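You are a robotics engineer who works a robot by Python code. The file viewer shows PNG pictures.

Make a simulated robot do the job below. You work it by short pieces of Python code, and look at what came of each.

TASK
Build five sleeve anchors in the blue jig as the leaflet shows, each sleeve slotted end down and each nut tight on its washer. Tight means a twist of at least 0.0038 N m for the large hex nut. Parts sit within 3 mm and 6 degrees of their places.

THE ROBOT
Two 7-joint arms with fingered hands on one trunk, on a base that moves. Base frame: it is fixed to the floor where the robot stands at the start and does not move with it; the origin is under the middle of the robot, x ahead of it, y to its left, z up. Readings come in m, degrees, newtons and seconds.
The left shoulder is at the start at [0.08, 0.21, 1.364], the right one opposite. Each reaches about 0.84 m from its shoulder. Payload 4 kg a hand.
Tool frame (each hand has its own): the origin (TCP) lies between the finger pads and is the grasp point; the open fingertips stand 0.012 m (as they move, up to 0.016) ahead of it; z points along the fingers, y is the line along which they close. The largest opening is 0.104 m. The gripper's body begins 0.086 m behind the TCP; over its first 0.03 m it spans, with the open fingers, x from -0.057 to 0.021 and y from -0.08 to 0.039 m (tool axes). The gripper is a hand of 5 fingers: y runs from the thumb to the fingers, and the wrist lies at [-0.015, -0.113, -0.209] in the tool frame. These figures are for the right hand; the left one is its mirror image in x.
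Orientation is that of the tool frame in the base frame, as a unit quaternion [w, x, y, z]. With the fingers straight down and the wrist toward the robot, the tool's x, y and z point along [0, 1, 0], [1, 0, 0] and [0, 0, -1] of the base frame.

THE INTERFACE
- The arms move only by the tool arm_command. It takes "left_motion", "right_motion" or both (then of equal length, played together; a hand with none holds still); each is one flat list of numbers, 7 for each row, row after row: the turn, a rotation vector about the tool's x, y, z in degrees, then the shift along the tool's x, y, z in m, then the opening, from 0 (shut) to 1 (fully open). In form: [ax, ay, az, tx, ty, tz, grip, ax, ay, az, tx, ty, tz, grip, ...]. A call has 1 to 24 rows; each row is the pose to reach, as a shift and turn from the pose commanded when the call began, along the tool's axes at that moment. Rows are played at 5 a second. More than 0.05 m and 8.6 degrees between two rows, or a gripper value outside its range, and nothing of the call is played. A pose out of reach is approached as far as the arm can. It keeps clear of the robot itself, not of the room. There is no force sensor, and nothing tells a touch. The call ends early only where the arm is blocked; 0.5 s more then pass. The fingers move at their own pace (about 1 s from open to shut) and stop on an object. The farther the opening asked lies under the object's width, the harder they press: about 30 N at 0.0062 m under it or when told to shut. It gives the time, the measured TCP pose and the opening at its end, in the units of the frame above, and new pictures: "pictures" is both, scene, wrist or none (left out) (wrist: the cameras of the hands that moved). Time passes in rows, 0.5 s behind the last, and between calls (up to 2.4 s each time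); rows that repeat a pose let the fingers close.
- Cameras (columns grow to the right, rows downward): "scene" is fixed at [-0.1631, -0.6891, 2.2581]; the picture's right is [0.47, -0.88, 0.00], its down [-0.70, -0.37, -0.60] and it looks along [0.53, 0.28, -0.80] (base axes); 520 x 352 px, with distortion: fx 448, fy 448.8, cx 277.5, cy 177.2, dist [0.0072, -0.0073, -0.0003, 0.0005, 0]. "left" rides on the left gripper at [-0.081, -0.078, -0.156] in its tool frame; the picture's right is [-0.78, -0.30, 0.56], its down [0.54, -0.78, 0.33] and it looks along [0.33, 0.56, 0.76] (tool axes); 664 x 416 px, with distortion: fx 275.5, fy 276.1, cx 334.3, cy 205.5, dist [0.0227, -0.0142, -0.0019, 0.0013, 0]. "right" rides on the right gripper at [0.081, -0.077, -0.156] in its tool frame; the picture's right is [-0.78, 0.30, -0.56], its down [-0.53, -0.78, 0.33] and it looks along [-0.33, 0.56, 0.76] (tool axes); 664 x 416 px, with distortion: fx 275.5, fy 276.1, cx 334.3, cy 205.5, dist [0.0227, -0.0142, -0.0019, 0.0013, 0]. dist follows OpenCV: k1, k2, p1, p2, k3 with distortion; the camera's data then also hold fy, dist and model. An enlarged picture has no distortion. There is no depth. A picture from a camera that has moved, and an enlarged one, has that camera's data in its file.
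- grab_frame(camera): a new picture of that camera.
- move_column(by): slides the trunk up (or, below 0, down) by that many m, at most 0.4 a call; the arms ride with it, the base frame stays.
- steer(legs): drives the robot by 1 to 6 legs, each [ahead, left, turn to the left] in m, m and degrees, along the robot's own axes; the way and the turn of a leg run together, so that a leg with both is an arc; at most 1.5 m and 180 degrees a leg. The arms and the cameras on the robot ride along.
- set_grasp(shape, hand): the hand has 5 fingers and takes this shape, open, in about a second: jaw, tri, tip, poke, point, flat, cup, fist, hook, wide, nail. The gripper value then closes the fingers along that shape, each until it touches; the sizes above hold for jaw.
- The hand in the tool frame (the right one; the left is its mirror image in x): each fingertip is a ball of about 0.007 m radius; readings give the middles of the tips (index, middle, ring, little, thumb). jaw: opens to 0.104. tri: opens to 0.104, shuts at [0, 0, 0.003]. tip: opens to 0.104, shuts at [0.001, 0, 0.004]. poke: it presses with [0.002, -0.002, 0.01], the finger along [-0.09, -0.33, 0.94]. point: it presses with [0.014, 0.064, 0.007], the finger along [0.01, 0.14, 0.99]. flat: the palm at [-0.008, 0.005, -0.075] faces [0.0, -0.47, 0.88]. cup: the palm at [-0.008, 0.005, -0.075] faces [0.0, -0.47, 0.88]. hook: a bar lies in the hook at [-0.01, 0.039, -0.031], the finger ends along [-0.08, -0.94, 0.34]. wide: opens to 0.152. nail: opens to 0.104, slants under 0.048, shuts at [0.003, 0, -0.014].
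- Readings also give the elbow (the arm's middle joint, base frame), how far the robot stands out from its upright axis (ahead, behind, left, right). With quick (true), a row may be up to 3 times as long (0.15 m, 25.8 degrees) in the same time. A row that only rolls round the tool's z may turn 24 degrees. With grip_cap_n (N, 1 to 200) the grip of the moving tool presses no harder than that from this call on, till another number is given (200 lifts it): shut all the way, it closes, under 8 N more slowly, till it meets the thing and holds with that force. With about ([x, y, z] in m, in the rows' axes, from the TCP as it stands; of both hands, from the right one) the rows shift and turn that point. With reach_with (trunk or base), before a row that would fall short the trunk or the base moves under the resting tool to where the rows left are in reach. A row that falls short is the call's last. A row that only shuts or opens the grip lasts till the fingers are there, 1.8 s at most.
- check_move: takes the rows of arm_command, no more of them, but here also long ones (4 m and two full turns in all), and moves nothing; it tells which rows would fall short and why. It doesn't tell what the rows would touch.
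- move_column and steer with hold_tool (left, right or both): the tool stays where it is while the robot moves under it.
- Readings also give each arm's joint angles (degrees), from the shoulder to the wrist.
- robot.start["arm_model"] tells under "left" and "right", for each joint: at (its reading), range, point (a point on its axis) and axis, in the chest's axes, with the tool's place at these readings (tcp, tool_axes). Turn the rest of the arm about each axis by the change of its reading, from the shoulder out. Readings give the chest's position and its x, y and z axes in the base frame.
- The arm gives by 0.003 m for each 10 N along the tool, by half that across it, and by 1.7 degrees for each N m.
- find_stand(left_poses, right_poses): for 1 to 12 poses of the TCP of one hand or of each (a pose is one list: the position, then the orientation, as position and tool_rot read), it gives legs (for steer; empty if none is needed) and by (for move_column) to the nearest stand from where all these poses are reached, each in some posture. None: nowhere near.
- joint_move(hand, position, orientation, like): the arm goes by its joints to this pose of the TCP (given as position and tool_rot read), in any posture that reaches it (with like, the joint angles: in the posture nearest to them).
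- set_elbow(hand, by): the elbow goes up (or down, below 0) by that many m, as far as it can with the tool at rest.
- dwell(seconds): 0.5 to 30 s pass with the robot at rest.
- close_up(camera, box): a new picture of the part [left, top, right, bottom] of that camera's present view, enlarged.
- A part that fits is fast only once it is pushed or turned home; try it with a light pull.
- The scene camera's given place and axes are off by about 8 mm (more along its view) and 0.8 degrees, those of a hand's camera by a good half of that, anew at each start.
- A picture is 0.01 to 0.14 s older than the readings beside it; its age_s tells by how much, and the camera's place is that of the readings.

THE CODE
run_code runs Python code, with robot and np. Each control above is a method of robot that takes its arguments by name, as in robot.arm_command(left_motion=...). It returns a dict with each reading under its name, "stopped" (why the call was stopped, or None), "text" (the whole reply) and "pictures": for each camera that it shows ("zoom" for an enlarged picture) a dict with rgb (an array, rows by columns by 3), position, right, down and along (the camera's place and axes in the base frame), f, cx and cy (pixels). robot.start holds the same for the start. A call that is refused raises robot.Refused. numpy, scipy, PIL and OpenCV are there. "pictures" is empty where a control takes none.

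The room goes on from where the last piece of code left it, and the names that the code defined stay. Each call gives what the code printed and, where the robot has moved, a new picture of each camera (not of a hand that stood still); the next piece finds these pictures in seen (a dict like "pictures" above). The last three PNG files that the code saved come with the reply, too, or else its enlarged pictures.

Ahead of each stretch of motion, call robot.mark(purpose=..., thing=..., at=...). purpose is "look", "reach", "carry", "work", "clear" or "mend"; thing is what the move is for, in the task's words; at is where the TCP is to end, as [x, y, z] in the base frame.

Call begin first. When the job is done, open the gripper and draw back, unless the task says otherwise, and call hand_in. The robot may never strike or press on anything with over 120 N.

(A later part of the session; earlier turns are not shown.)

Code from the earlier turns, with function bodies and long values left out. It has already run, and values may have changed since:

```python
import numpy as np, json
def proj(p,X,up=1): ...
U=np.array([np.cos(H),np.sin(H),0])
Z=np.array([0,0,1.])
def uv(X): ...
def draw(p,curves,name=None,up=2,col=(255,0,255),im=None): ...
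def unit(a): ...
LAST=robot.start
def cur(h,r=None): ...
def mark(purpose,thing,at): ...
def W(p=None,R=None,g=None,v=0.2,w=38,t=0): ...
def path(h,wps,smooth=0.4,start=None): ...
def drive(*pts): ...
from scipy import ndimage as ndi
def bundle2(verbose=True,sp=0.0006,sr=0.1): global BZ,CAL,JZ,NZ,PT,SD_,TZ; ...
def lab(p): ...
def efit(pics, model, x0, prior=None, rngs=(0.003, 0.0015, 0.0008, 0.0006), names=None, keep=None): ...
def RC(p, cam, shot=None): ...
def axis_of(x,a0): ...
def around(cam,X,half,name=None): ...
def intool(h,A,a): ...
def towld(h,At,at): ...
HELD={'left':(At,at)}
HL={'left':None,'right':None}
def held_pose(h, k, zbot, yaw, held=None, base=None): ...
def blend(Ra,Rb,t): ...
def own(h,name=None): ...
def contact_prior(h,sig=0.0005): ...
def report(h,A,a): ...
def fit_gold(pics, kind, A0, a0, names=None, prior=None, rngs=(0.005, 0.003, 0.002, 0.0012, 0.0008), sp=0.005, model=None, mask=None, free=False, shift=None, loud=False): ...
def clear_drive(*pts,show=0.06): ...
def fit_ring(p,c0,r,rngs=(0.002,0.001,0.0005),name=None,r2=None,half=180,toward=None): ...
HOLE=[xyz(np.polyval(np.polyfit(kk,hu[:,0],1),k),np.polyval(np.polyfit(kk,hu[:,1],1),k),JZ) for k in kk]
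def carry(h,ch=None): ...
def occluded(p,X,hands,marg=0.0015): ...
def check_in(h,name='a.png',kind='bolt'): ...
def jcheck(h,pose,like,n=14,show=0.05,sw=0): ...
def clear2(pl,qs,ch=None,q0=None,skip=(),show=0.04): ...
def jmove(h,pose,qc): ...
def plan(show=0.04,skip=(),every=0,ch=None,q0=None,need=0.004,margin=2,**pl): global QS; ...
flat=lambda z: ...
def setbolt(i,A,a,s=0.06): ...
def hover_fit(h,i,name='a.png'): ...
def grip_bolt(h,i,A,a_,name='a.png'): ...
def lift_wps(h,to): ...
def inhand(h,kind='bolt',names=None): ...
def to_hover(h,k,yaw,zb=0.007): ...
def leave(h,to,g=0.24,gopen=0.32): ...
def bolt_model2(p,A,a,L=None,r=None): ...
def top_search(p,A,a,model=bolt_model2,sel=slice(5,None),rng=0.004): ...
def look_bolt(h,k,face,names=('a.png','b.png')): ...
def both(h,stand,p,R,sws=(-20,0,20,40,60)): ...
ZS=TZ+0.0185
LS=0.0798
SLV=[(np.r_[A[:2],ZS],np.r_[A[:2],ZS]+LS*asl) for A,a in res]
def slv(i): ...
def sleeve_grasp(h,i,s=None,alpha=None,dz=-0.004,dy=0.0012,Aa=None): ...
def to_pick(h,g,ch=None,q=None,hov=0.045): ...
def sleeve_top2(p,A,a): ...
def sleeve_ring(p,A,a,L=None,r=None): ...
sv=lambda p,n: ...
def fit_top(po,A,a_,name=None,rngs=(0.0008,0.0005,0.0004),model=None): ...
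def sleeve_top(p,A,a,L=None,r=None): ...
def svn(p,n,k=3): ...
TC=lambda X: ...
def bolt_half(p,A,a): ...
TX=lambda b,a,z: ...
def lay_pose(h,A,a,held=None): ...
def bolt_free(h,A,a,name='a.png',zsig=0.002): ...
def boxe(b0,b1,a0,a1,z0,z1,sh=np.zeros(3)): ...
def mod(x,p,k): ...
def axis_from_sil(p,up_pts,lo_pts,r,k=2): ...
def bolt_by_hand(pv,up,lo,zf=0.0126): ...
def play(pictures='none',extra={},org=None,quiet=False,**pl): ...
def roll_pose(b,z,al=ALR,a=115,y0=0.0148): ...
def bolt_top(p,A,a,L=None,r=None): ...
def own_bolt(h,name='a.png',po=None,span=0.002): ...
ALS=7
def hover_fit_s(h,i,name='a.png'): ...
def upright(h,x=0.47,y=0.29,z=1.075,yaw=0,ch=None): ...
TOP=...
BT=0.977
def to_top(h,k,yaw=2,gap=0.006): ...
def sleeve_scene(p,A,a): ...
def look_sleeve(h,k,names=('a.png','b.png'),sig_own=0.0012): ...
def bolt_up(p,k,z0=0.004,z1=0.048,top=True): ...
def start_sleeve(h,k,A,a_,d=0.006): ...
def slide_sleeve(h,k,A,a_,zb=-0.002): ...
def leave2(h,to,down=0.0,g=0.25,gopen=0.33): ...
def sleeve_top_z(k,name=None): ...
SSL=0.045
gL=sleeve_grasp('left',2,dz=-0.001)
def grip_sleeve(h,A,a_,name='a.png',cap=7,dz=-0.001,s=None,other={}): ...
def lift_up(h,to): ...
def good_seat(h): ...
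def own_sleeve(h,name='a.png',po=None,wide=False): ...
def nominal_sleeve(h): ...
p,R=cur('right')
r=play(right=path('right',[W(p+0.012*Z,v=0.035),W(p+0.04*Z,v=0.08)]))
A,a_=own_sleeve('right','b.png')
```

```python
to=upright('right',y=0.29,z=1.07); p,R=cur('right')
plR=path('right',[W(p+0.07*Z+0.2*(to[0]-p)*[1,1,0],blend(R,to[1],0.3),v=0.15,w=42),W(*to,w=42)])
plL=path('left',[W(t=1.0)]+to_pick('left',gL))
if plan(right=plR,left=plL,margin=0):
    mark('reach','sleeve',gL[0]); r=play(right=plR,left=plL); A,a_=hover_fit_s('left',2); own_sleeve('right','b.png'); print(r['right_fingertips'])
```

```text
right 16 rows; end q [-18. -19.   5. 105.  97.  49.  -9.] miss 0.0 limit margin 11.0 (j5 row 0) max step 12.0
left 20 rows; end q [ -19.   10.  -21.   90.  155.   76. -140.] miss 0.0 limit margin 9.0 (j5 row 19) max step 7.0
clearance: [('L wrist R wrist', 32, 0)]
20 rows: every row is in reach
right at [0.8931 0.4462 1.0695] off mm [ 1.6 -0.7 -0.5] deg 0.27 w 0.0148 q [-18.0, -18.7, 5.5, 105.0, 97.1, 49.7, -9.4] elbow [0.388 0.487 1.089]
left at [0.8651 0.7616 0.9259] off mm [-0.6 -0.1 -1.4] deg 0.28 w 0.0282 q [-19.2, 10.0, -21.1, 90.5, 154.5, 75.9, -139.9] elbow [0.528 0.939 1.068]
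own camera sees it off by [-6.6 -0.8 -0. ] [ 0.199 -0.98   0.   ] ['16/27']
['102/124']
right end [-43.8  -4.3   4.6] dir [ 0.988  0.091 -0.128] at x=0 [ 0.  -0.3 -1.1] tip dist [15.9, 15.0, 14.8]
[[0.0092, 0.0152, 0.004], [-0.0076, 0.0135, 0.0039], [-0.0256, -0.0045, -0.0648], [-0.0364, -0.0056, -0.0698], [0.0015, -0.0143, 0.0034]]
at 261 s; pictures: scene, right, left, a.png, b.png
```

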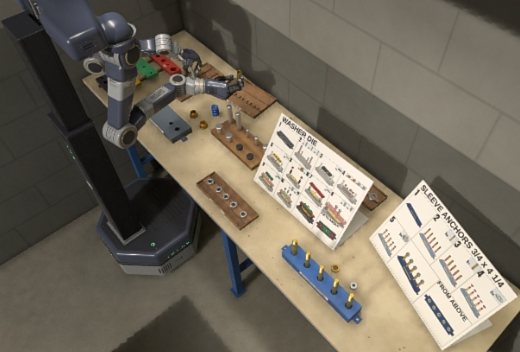

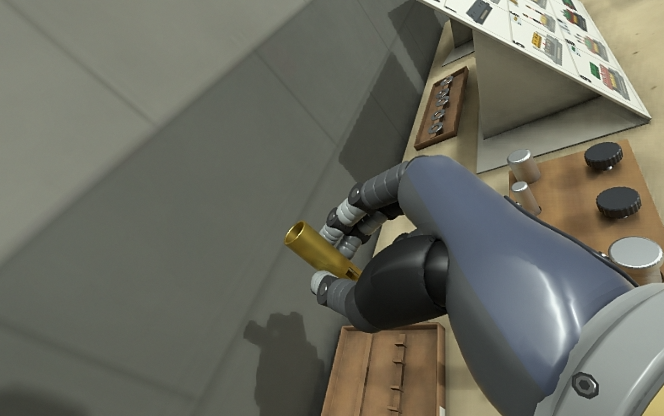

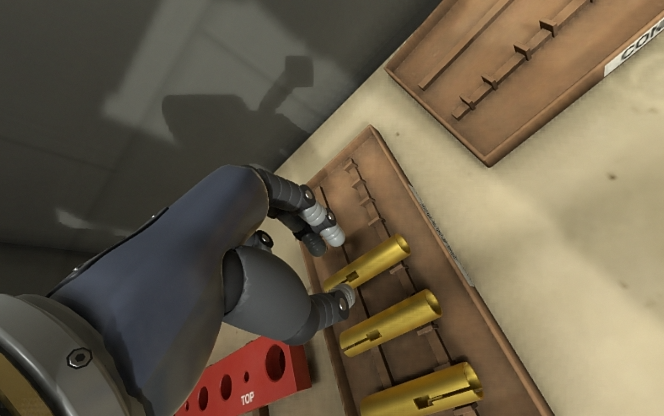

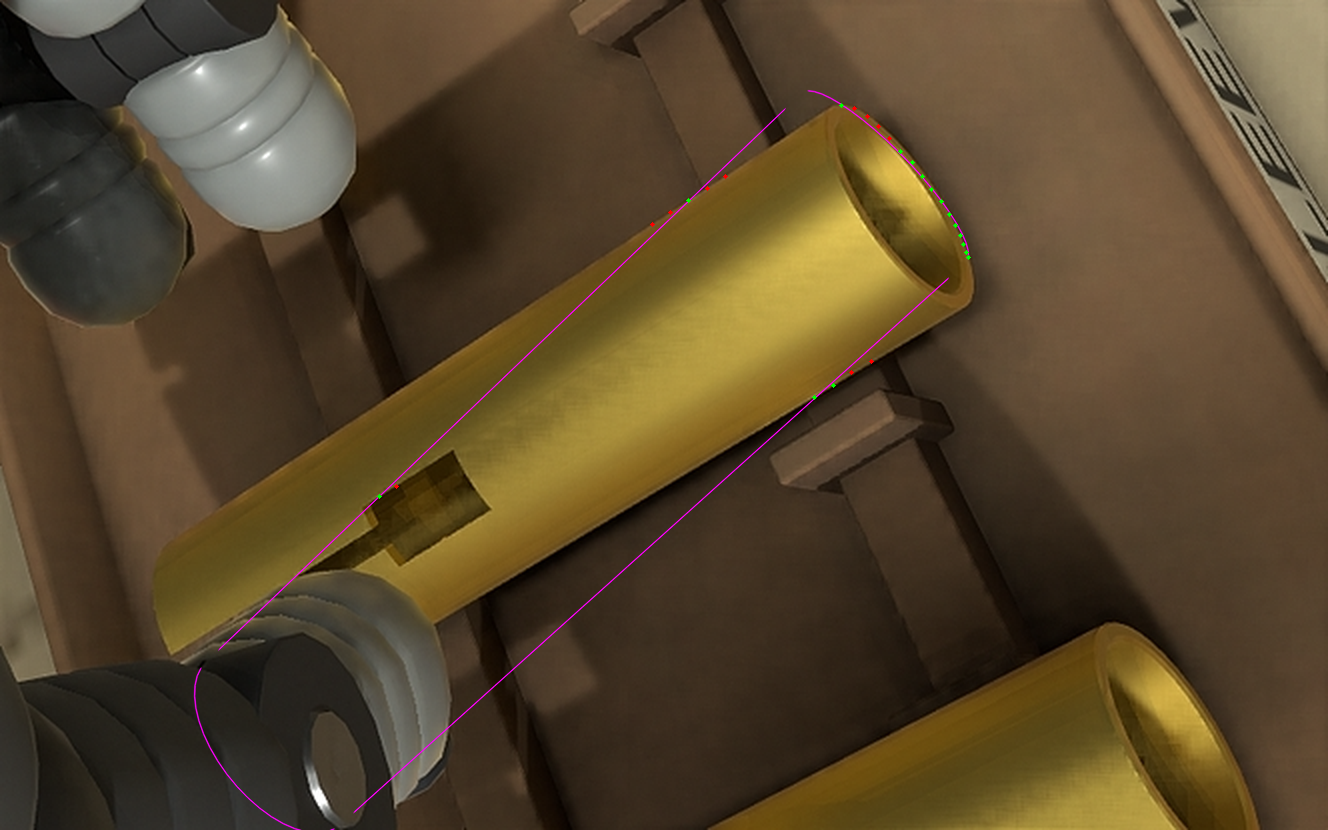

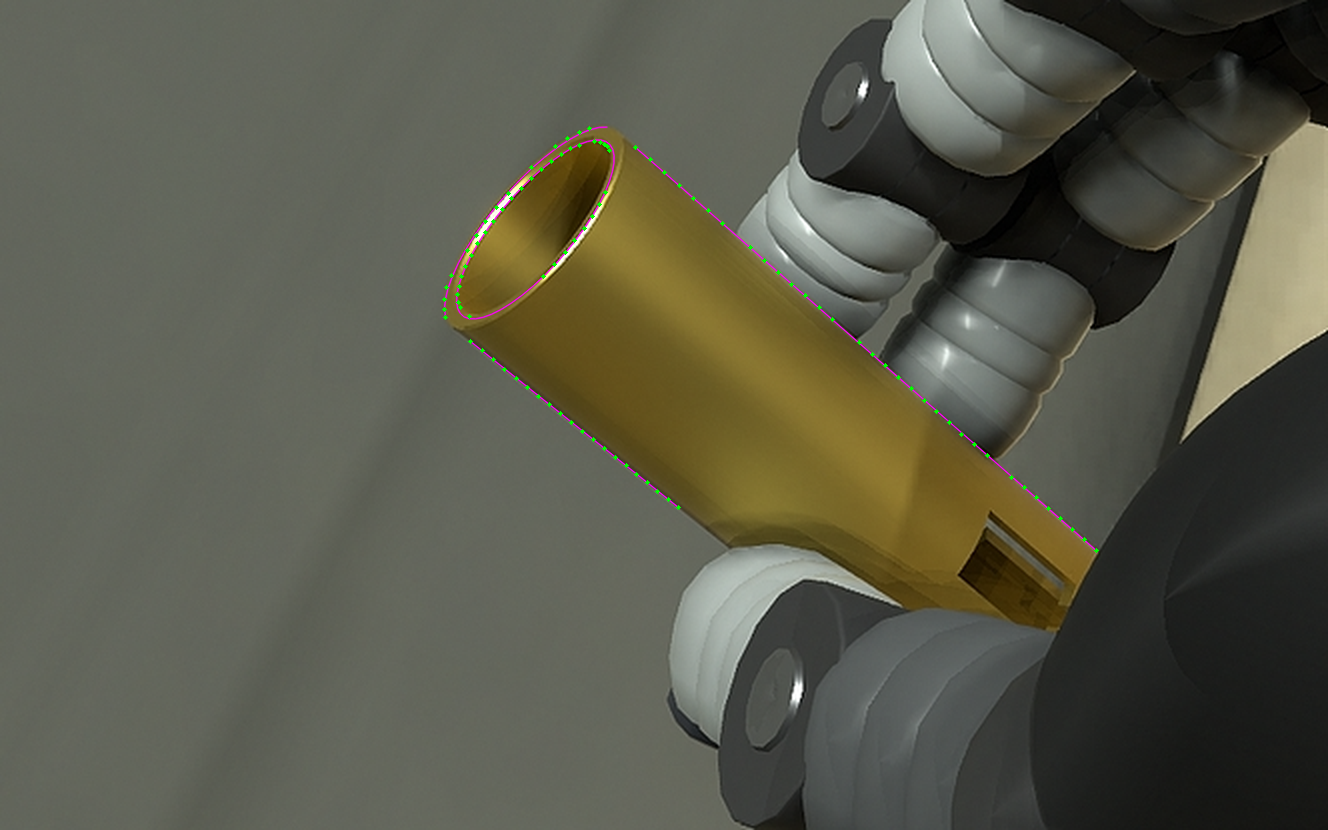

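```python
def hover_fit_s(h,i,name='a.png'):
    A,a0=slv(i); po=RC(around(h,[A+0.02*a0,A+LS*a0],0.026),h); mk=lambda p,X,k:~occluded(p,X,[h]); best=None
    for du in (-0.005,0,0.005):
        A2,a2,info=fit_gold([po],'sleeve',A+du*U,a0,rngs=(0.004,0.003,0.002),prior=lambda A,a:np.r_[(A[2]-ZS)/0.0001,(a-a0)/0.003],mask=mk)
        A2,a2,info=fit_gold([po],'sleeve',A2,a2,rngs=(0.002,0.0012,0.0008),prior=lambda A,a:np.r_[(A[2]-ZS)/0.0001,a[2]/0.001],mask=mk); n=int(info[0].split('/')[0])
        if best is None or n>best[0]: best=(n,A2,a2)
    A2,a2,info=fit_gold([po],'sleeve',*best[1:],names=[name],rngs=(0.0012,0.0008,0.0006),prior=lambda A,a:np.r_[(A[2]-ZS)/0.001,a[2]/0.001],mask=mk)
    print('own camera sees it off by',(uv(A2-A)*1000).round(1),uv(a2).round(3),info); assert int(info[0].split('/')[0])>65; return A2,a2
A,a_=hover_fit_s('left',2)
```

```text
own camera sees it off by [4.9 0.2 1.2] [ 0.013 -1.     0.   ] ['92/92']
at 261 s; pictures: a.png
```

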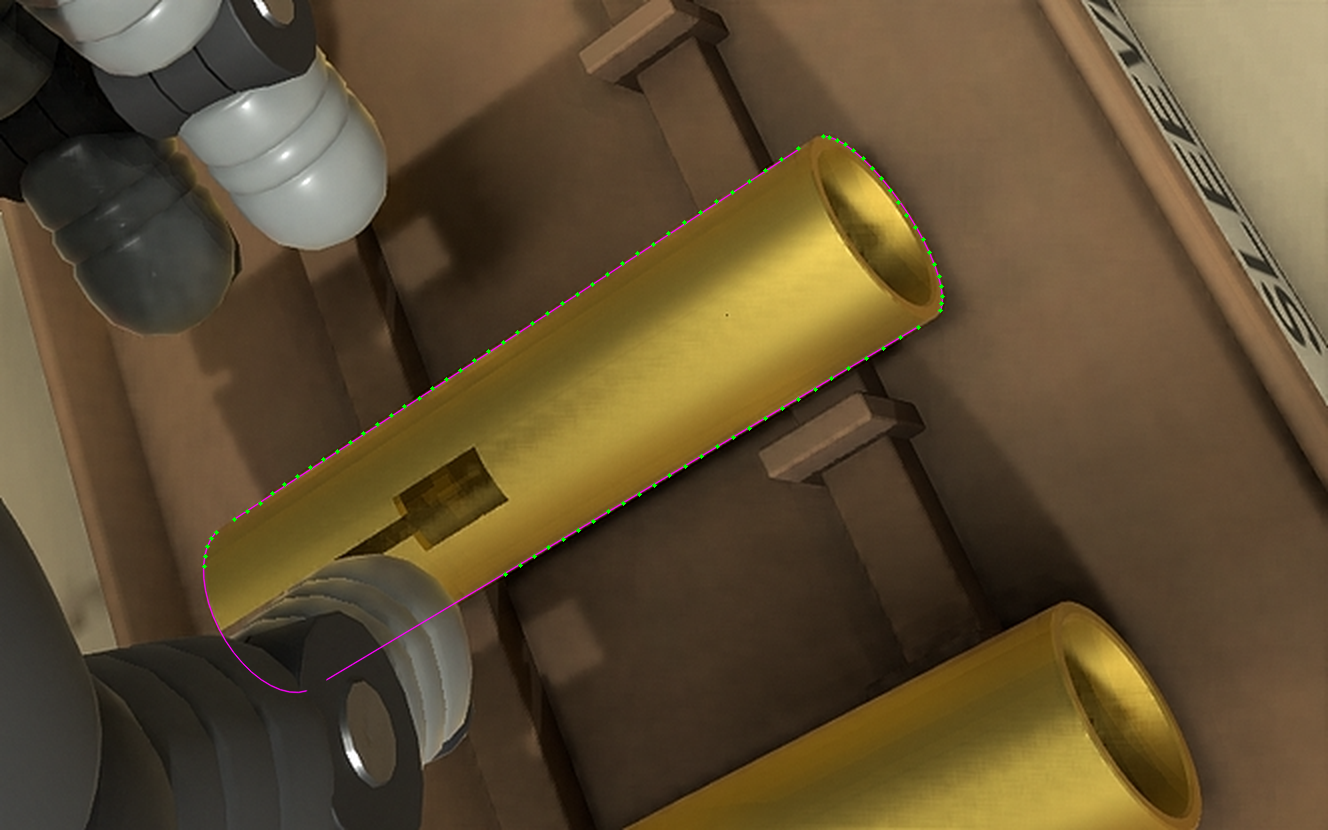

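```python
for i in (0,1): SLV[i]=(SLV[i][0]+0.0047*U,SLV[i][1]+0.0047*U)
def grip_sleeve(h,A,a_,name='a.png',cap=7,dz=-0.0008,s=None,other={}):
    s=s or SSL; c=A+s*a_; a_=unit(a_*[1,1,0]); A=c-s*a_
    g=sleeve_grasp(h,None,s=s,Aa=(A,a_),dz=dz)
    pl=path(h,[W(g[0]+0.022*Z,g[1],v=0.06),W(g[0]+0.012*Z,v=0.05),W(*g,v=0.035),W(t=0.2)]); pl+=[(*g,0.0)]
    assert plan(**{h:pl},**other,margin=0,need=0.002)
    r=play(**{h:pl},**other,extra=dict(grip_cap_n=cap)); print(r[h+'_fingertips'])
    nominal_sleeve(h); HL[h]=(*HELD[h],LS,0.0095); return own_sleeve(h,name)
grip_sleeve('left',A,a_,'b.png',s=0.044)
```

```text
left 9 rows; end q [ -19.    9.  -21.   83.  154.   68. -137.] miss 0.0 limit margin 9.0 (j5 row 0) max step 2.0
clearance: [('left hand table', 11, 7)]
9 rows: every row is in reach
left at [0.8706 0.7651 0.8847] off mm [0.1 2.2 1.1] deg 0.25 w 0.0178 q [-18.7, 9.0, -20.8, 83.3, 153.4, 67.7, -137.1] elbow [0.523 0.942 1.066]
[[-0.0093, 0.0131, 0.0044], [0.0083, 0.0141, 0.0031], [0.0251, -0.0071, -0.0567], [0.0367, -0.008, -0.0634], [-0.0009, -0.0159, 0.0018]]
['88/124']
left end [40.8 -4.1  4.3] dir [-0.998 -0.005 -0.069] at x=0 [ 0.  -4.3  1.5] tip dist [17.8, 18.4, 11.6]
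at 264 s; pictures: scene, left, b.png
```

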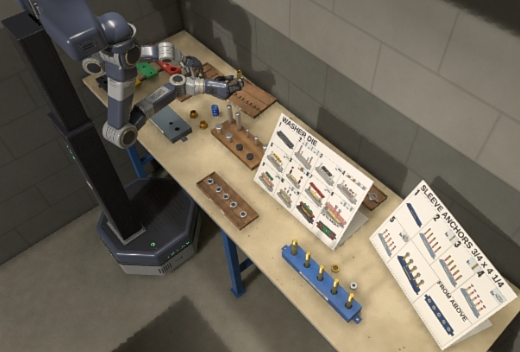

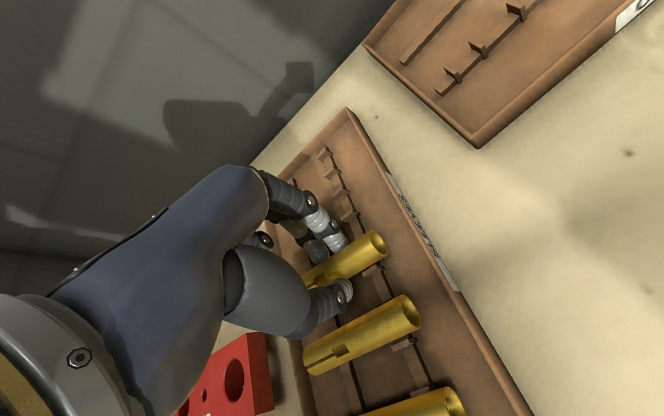

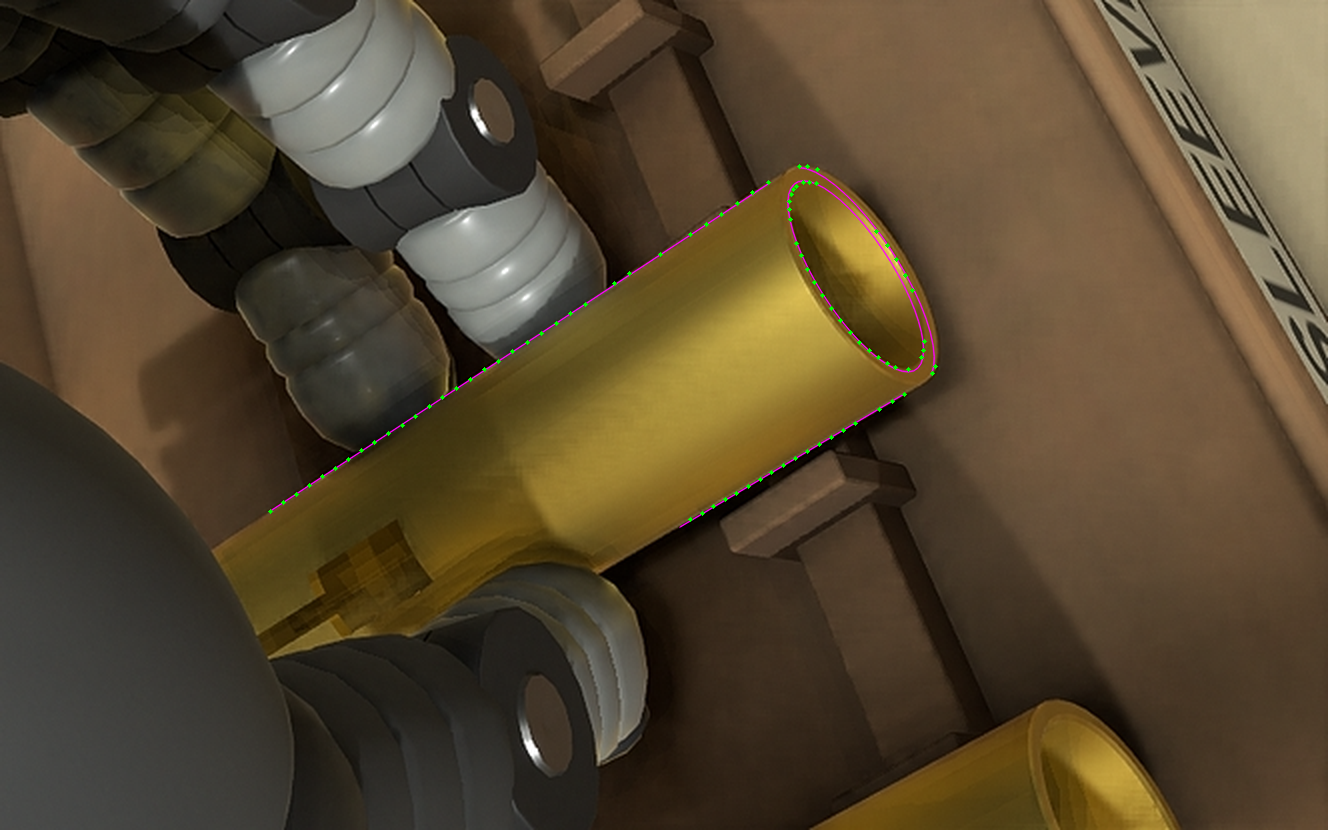

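```python
def own_sleeve2(h,name):
    # same picture fitted from several depths; keep the best
    po=own(h); H0=HELD[h]; best=None; import io,contextlib
    for dz in (-0.002,0,0.002):
        p,R=cur(h); e=R.T@unit(towld(h,*H0)[0]+0.05*towld(h,*H0)[1]-po['position']); HELD[h]=(H0[0]+dz*e,H0[1]); buf=io.StringIO()
        try:
            with contextlib.redirect_stdout(buf): A,a_=own_sleeve(h,None,po)
        except AssertionError: continue
        n=int(buf.getvalue().split("'")[1].split('/')[0])
        if best is None or n>best[0]: best=(n,HELD[h],buf.getvalue())
    HELD[h]=best[1]; HL[h]=(*HELD[h],LS,0.0095); print(best[2].strip()); A,a_=towld(h,*HELD[h]); draw(po,sleeve_top(po,A,a_),name); return A,a_
nominal_sleeve('left'); HELD['left']=(HELD['left'][0]+[0.003,-0.001,0.002],HELD['left'][1]); own_sleeve2('left','a.png')
p,R=cur('left'); mark('carry','sleeve',held_pose('left',1,JZ-0.012,2)[0])
r=play(left=path('left',[W(p+0.012*Z,v=0.035),W(p+0.04*Z,v=0.08)])); print(r['left_fingertips'])
A,a_=own_sleeve2('left','b.png')
```

```text
Traceback (most recent call last):
  File "code142", line 13, in <module>
    nominal_sleeve('left'); HELD['left']=(HELD['left'][0]+[0.003,-0.001,0.002],HELD['left'][1]); own_sleeve2('left','a.png')
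                                                                                                 ~~~~~~~~~~~^^^^^^^^^^^^^^^^
  File "code142", line 12, in own_sleeve2
    HELD[h]=best[1]; HL[h]=(*HELD[h],LS,0.0095); print(best[2].strip()); A,a_=towld(h,*HELD[h]); draw(po,sleeve_top(po,A,a_),name); return A,a_
            ~~~~^^^
TypeError: 'NoneType' object is not subscriptable
at 264 s; pictures: 586_zoom.png
```

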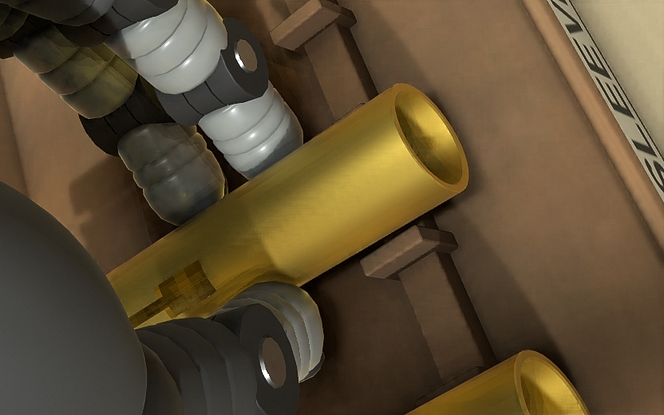

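```python
nominal_sleeve('left'); HELD['left']=(HELD['left'][0]+[-0.003,-0.002,0.001],HELD['left'][1]); own_sleeve2('left','a.png')
p,R=cur('left'); mark('carry','sleeve',held_pose('left',1,JZ-0.012,2)[0])
r=play(left=path('left',[W(p+0.012*Z,v=0.035),W(p+0.04*Z,v=0.08)])); print(r['left_fingertips'])
A,a_=own_sleeve2('left','b.png')
```

```text
['103/124']
left end [40.2 -3.   6.3] dir [-0.995 -0.021 -0.098] at x=0 [ 0.  -3.8  2.4] tip dist [17.4, 17.8, 12.0]
left at [0.8713 0.764  0.9233] off mm [ 0.7 -1.  -1.4] deg 0.0 w 0.0 q [-18.8, 10.3, -20.7, 89.6, 155.0, 74.5, -140.6] elbow [0.53  0.94  1.068]
[[-0.0086, 0.007, 0.0055], [0.0098, 0.0071, 0.0033], [0.0249, -0.0067, -0.0559], [0.0358, -0.0088, -0.0618], [0.0007, -0.0093, 0.0026]]
Traceback (most recent call last):
  File "code143", line 5, in <module>
    A,a_=own_sleeve2('left','b.png')
         ~~~~~~~~~~~^^^^^^^^^^^^^^^^
  File "code142", line 12, in own_sleeve2
    HELD[h]=best[1]; HL[h]=(*HELD[h],LS,0.0095); print(best[2].strip()); A,a_=towld(h,*HELD[h]); draw(po,sleeve_top(po,A,a_),name); return A,a_
            ~~~~^^^
TypeError: 'NoneType' object is not subscriptable
at 265 s; pictures: scene, left, a.png
```

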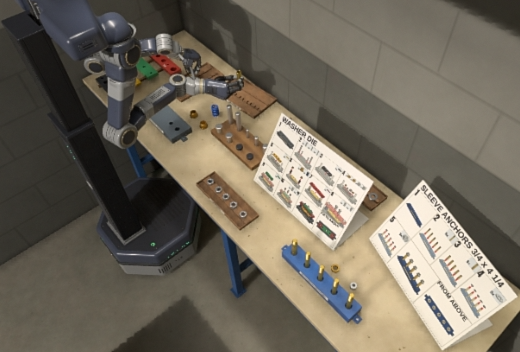

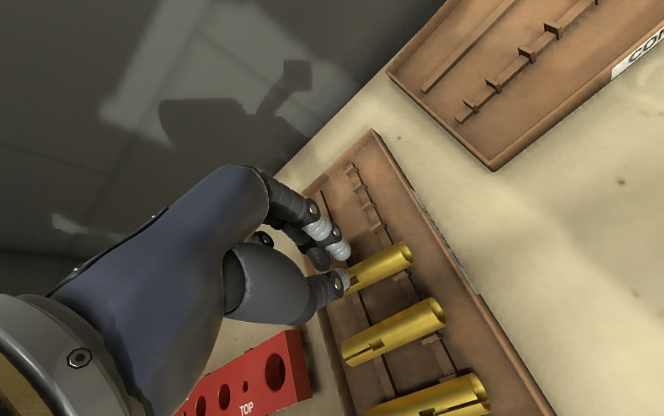

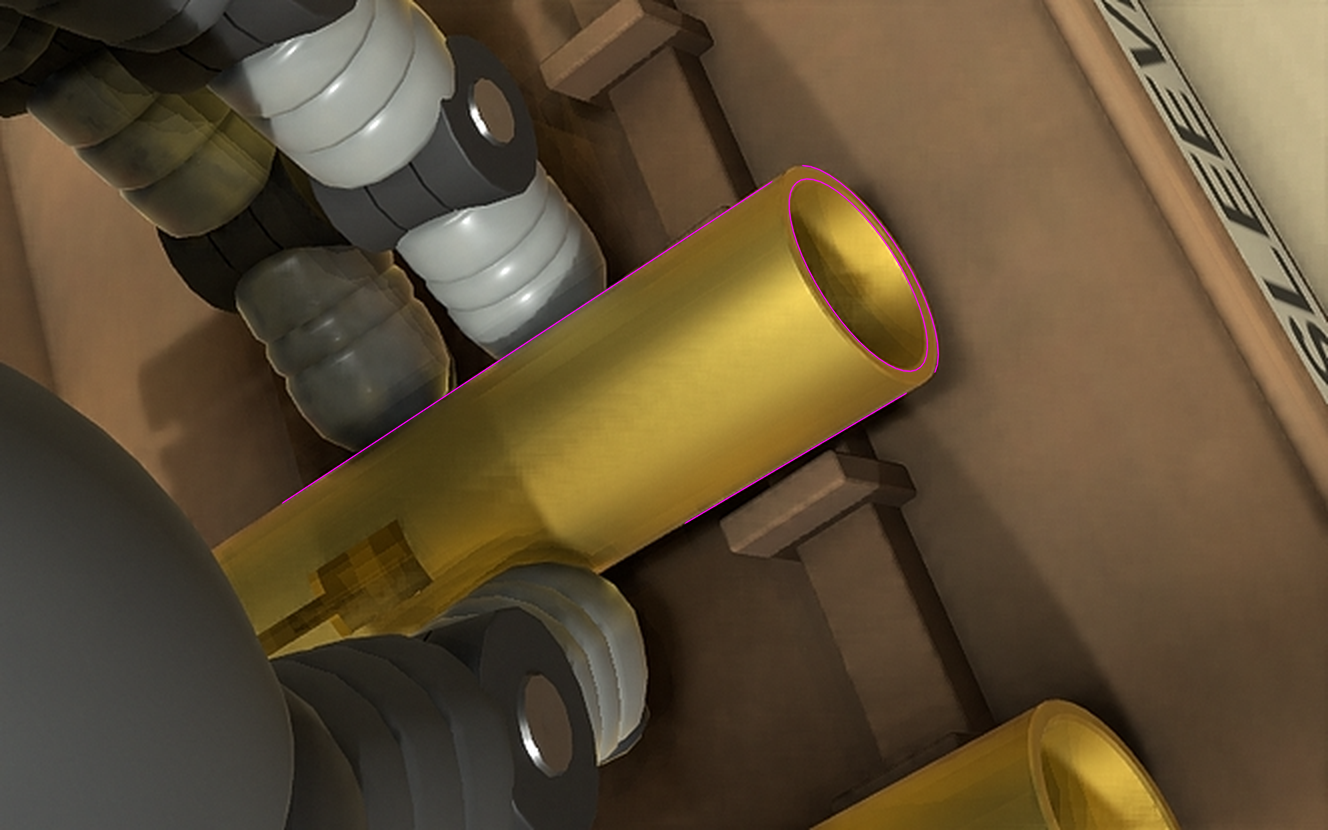

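```python
HL['left']=None
SLV[2]=(SLV[2][0]+0.0047*U,SLV[2][1]+0.0047*U)
A,a_=hover_fit_s('left',2)
def seat(h):
    # depth of the tips past the axis, after sliding the fit along the line of sight to where the tips balance
    At,at=HELD[h]; c=At-at*At[0]/at[0]; T=np.array(LAST[h+'_fingertips']); cam=np.array([0.081 if h=='right' else -0.081,-0.077,-0.156]); e=c-cam
    ym=((T[0,1]+T[1,1])/2+T[4,1])/2; c2=c+e*(ym-c[1])/e[1]; d=(T[4,2]+(T[0,2]+T[1,2])/2)/2-c2[2]; print('tips past the axis by',round(d*1000,1),'mm'); return d
def grip_sleeve(h,A,a_,name='a.png',cap=7,dz=-0.003,s=None,other={},opn=None):
    s=s or SSL; c=A+s*a_; c[2]=(c[2]+ZS)/2; a_=unit(a_*[1,1,0]); A=c-s*a_
    g=sleeve_grasp(h,None,s=s,Aa=(A,a_),dz=dz)
    pl=path(h,([W(g=opn,t=0.6)] if opn else [])+[W(g[0]+0.022*Z,g[1],v=0.06),W(g[0]+0.012*Z,v=0.05),W(*g,v=0.035),W(t=0.2)]); pl+=[(*g,0.0)]
    assert plan(**{h:pl},**other,margin=0,need=0.002)
    r=play(**{h:pl},**other,extra=dict(grip_cap_n=cap)); print(r[h+'_fingertips'])
    nominal_sleeve(h); HL[h]=(*HELD[h],LS,0.0095); out=own_sleeve(h,name); seat(h); return out
mark('mend','sleeve',sleeve_grasp('left',2)[0])
grip_sleeve('left',A,a_,'b.png',s=0.045,opn=0.25)
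```

```text
own camera sees it off by [ 4.3 -1.8  0.6] [-0.078 -0.997  0.   ] ['80/80']
left 12 rows; end q [ -18.    8.  -21.   83.  156.   64. -143.] miss 0.0 limit margin 8.0 (j5 row 5) max step 3.0
clearance: [('left hand table', 8, 11)]
12 rows: every row is in reach
left at [0.8683 0.7587 0.8809] off mm [-2.1 -1.3  0.3] deg 0.46 w 0.0182 q [-18.0, 8.1, -20.8, 83.6, 155.1, 64.7, -142.4] elbow [0.519 0.942 1.064]
[[-0.0093, 0.0169, 0.0041], [0.0091, 0.0147, 0.0048], [0.0255, -0.0071, -0.0597], [0.0362, -0.0075, -0.0671], [0.0003, -0.0146, 0.0027]]
['88/124']
left end [46.6 -1.   6.5] dir [-0.986 -0.01  -0.167] at x=0 [ 0.  -1.4 -1.4] tip dist [19.7, 16.7, 13.8]
tips past the axis by 0.8 mm
at 270 s; pictures: scene, left, a.png, b.png
```

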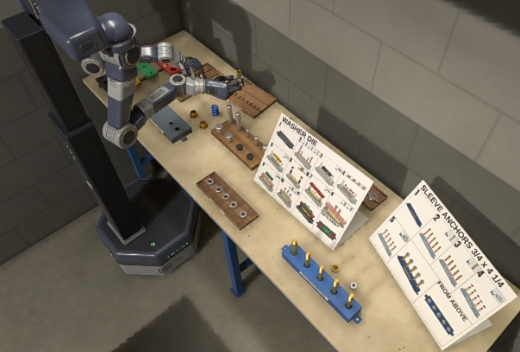

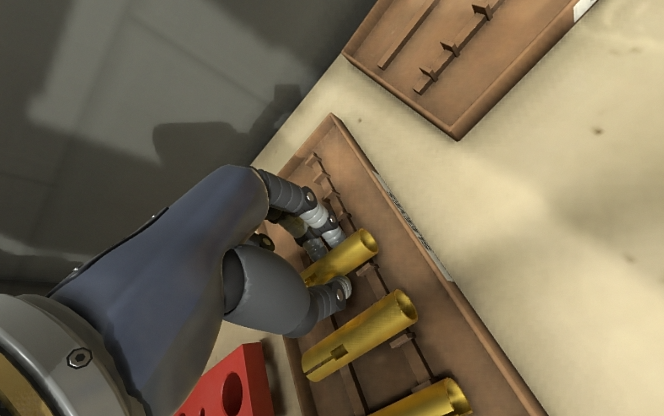

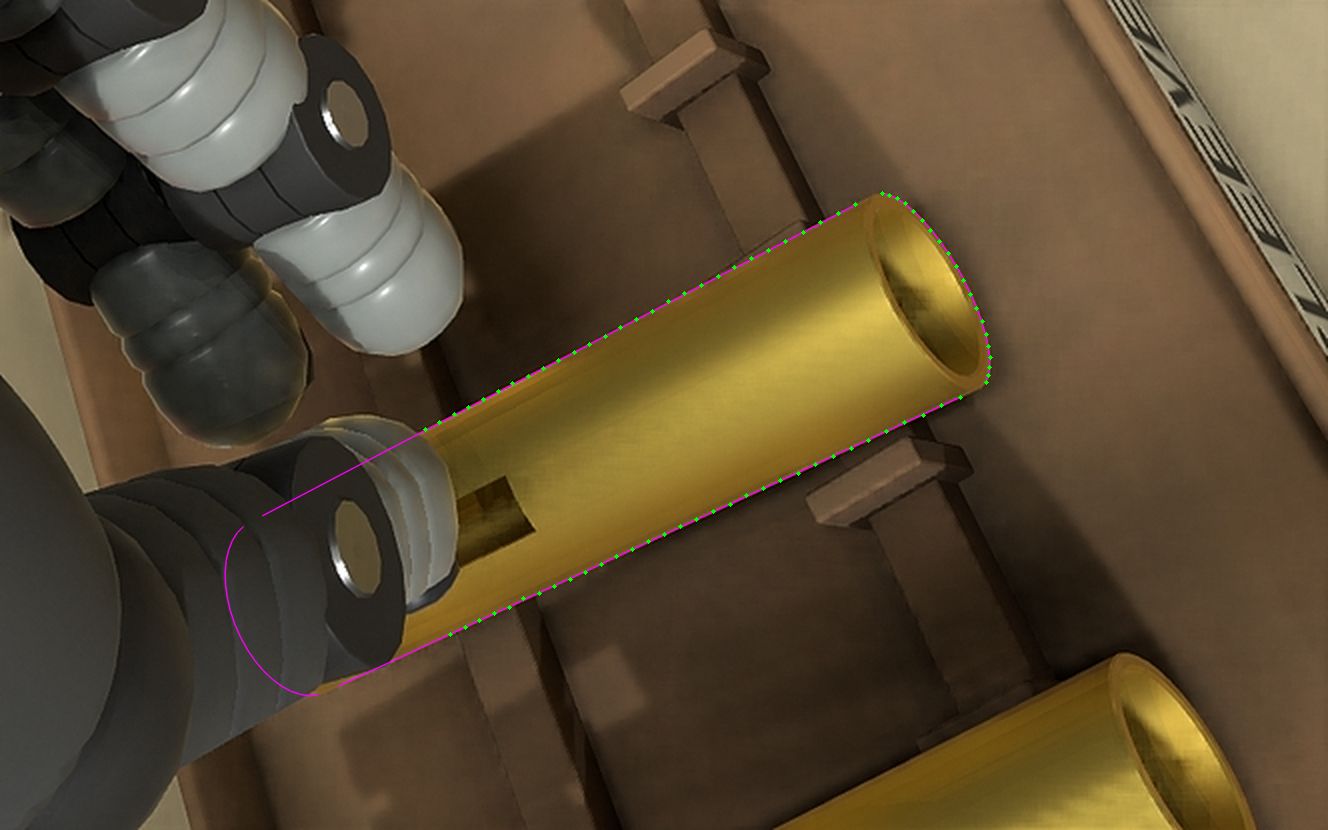

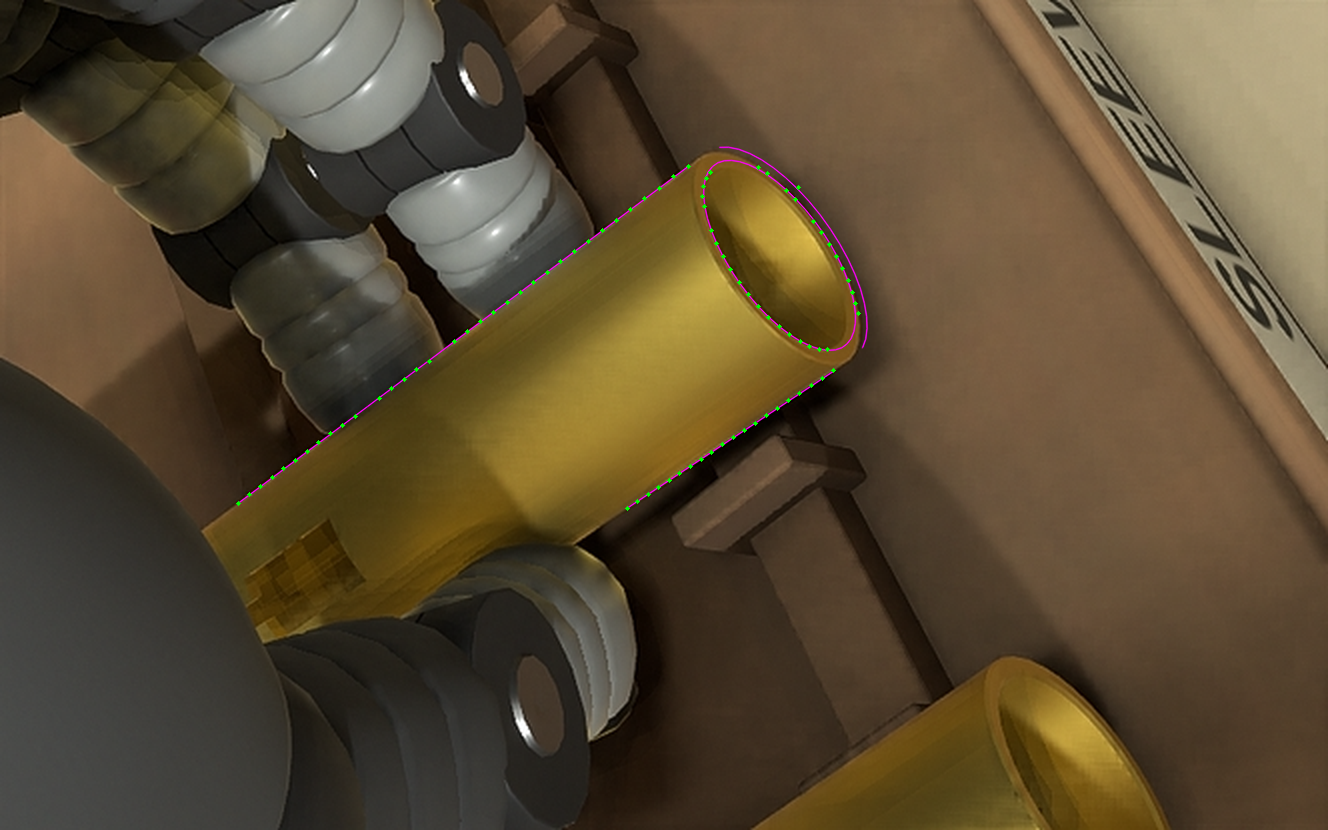

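```python
p,R=cur('left'); mark('carry','sleeve',held_pose('left',1,JZ-0.012,2)[0])
r=play(left=path('left',[W(p+0.008*Z,v=0.012),W(p+0.03*Z,v=0.06)])); print(r['left_fingertips'])
if r['left_grip_width']>0.008:
    A,a_=own_sleeve2('left','b.png'); seat('left')
own_sleeve2('right','a.png'); seat('right')
```

```text
left at [0.87   0.7601 0.9121] off mm [1.7 1.4 1.2] deg 0.0 w 0.0156 q [-18.0, 8.9, -20.7, 88.5, 156.4, 69.8, -145.0] elbow [0.523 0.941 1.062]
[[-0.0094, 0.016, 0.0027], [0.0091, 0.0147, 0.0048], [0.0257, -0.0066, -0.0631], [0.0365, -0.006, -0.069], [0.0003, -0.0146, 0.0027]]
['101/124']
left end [44.9 -4.2  9.7] dir [-0.978  0.076 -0.193] at x=0 [ 0.  -0.7  0.9] tip dist [16.4, 16.3, 13.9]
tips past the axis by 0.1 mm
['104/124']
right end [-44.1  -3.2   6.2] dir [ 0.986  0.065 -0.152] at x=0 [ 0.  -0.3 -0.5] tip dist [16.4, 15.4, 14.4]
tips past the axis by 2.8 mm
at 272 s; pictures: scene, left, b.png, a.png
```

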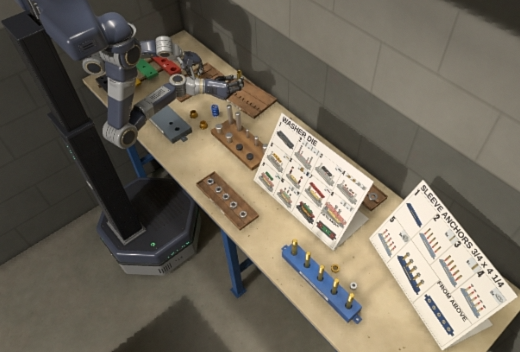

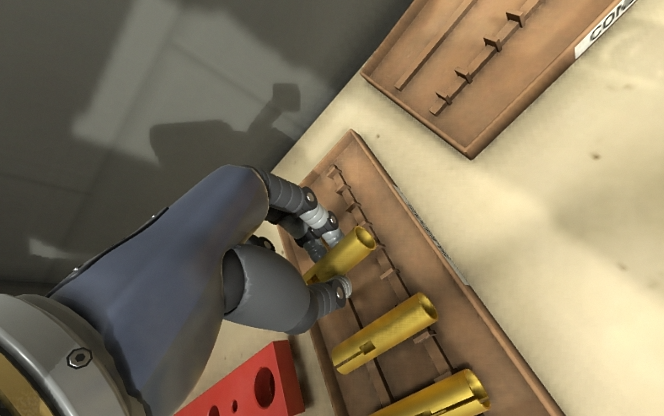

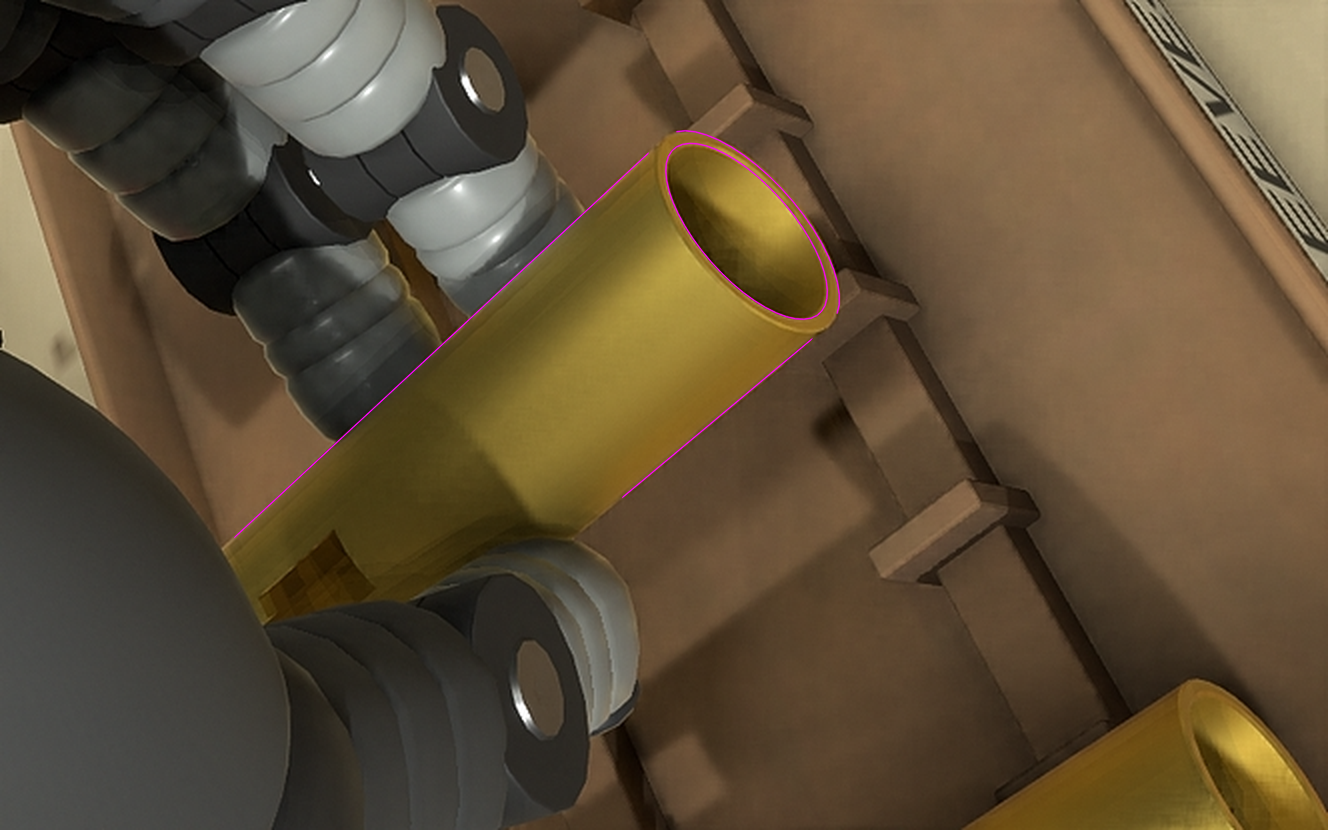

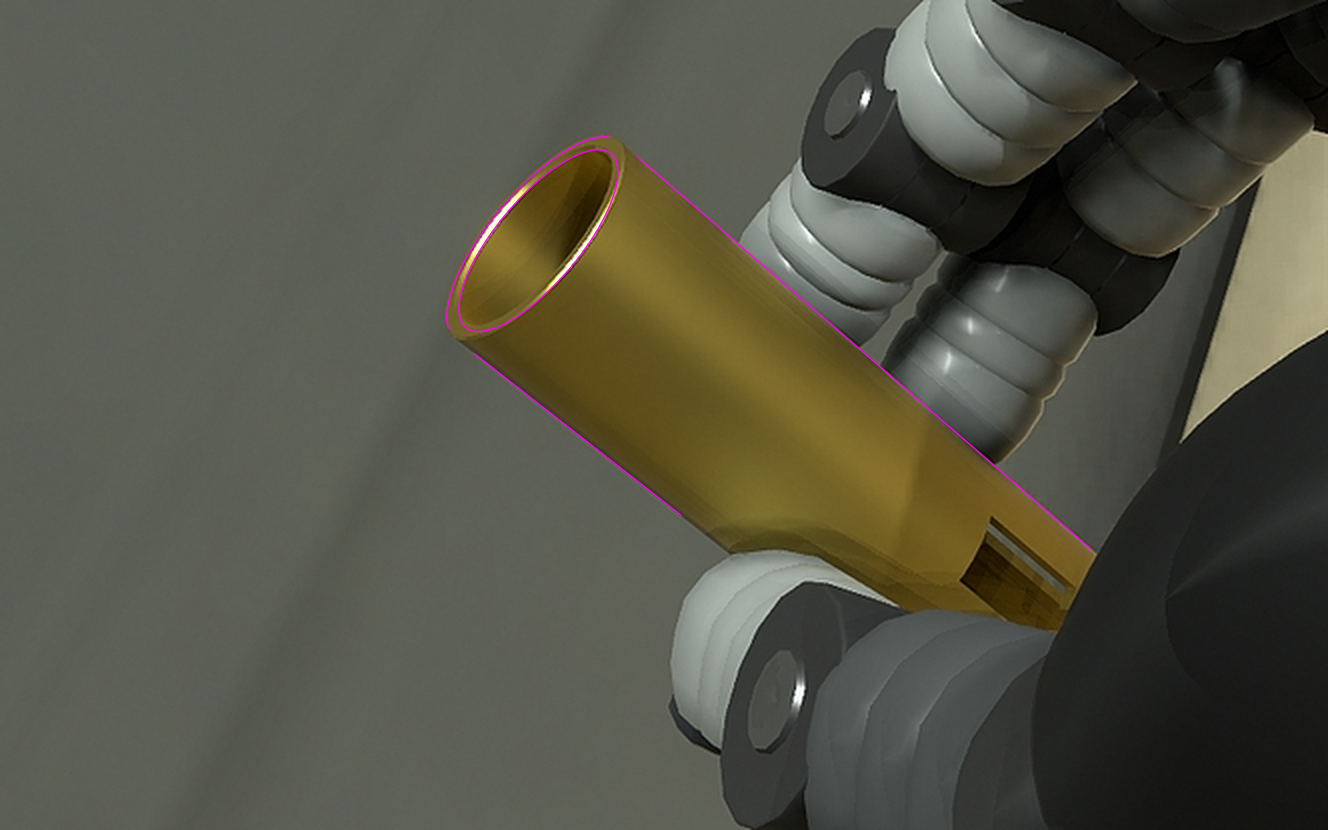

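```python
to=upright('left',y=0.27,z=1.065); p,R=cur('left')
pl=path('left',[W(p+0.08*Z+0.2*(to[0]-p)*[1,1,0],blend(R,to[1],0.3),v=0.15,w=42),W(*to,w=42)])
assert plan(left=pl,margin=0)
r=play(left=pl)
assert r['left_grip_width']>0.008 and r['right_grip_width']>0.008 and clear_drive((0.17,0.42,0),(0.145,-0.322,0))>0.02
r=drive((0.17,0.42,0),(0.145,-0.322,0))
own_sleeve2('left','a.png'); seat('left'); own_sleeve2('right','b.png'); seat('right')
def bolt_tip(k,name=None):
    pk=RC(around('scene',[HOLE[k]+0.04*Z,HOLE[k]+0.085*Z],0.016),'scene')
    c,info=fit_ring(pk,np.r_[HOLE[k][:2],BT],0.0062,rngs=(0.0018,0.0008,0.0005),name=name); print(k,(uv(c-HOLE[k])*1000).round(1),info); return c,int(info[0].split('/')[0])
for k in (1,2,3,4):
    c,n=bolt_tip(k,'c.png' if k==4 else None)
    if n>=22: TOP[k]=c
```

```text
left 17 rows; end q [  2. -18. -13. 103.  90.  47. -10.] miss 0.0 limit margin 8.0 (j5 row 0) max step 13.0
clearance: []
17 rows: every row is in reach
left at [0.8869 1.0046 1.0646] off mm [ 0.1  0.1 -0.4] deg 0.39 w 0.0155 q [2.8, -18.6, -13.5, 103.2, 89.4, 47.1, -8.8] elbow [0.38  0.942 1.086]
drive clearance: [('right held posts', 50), ('right held b4', 50), ('right held b3', 51), ('right hand b0', 51), ('right hand b1', 51), ('base leg 1', 51), ('right hand b2', 52), ('right hand posts', 52), ('right held b2', 52), ('right held b0', 53), ('right hand b3', 53), ('right held b1', 54), ('right hand b4', 54)]
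stand (array([ 0.1509, -0.3221,  1.3654]), np.float64(0.27719863430905073), [0.0266, -0.3559, -19.2])
['114/124']
left end [46.3 -6.   8.1] dir [-0.983  0.058 -0.175] at x=0 [ 0.  -3.3 -0.2] tip dist [19.2, 18.6, 12.2]
tips past the axis by -3.2 mm
['113/124']
right end [-46.4  -4.6   5.1] dir [ 0.989  0.049 -0.141] at x=0 [ 0.  -2.3 -1.5] tip dist [17.5, 16.7, 12.9]
tips past the axis by 1.3 mm
1 [ 0.8  0.1 81.5] ['23/48']
2 [-0.2 -0.2 81.5] ['32/48']
3 [ 0.7  0.5 81.5] ['29/48']
4 [ 0.3  0.2 81.5] ['28/48']
at 282 s; pictures: scene, right, left, a.png, b.png, c.png
```

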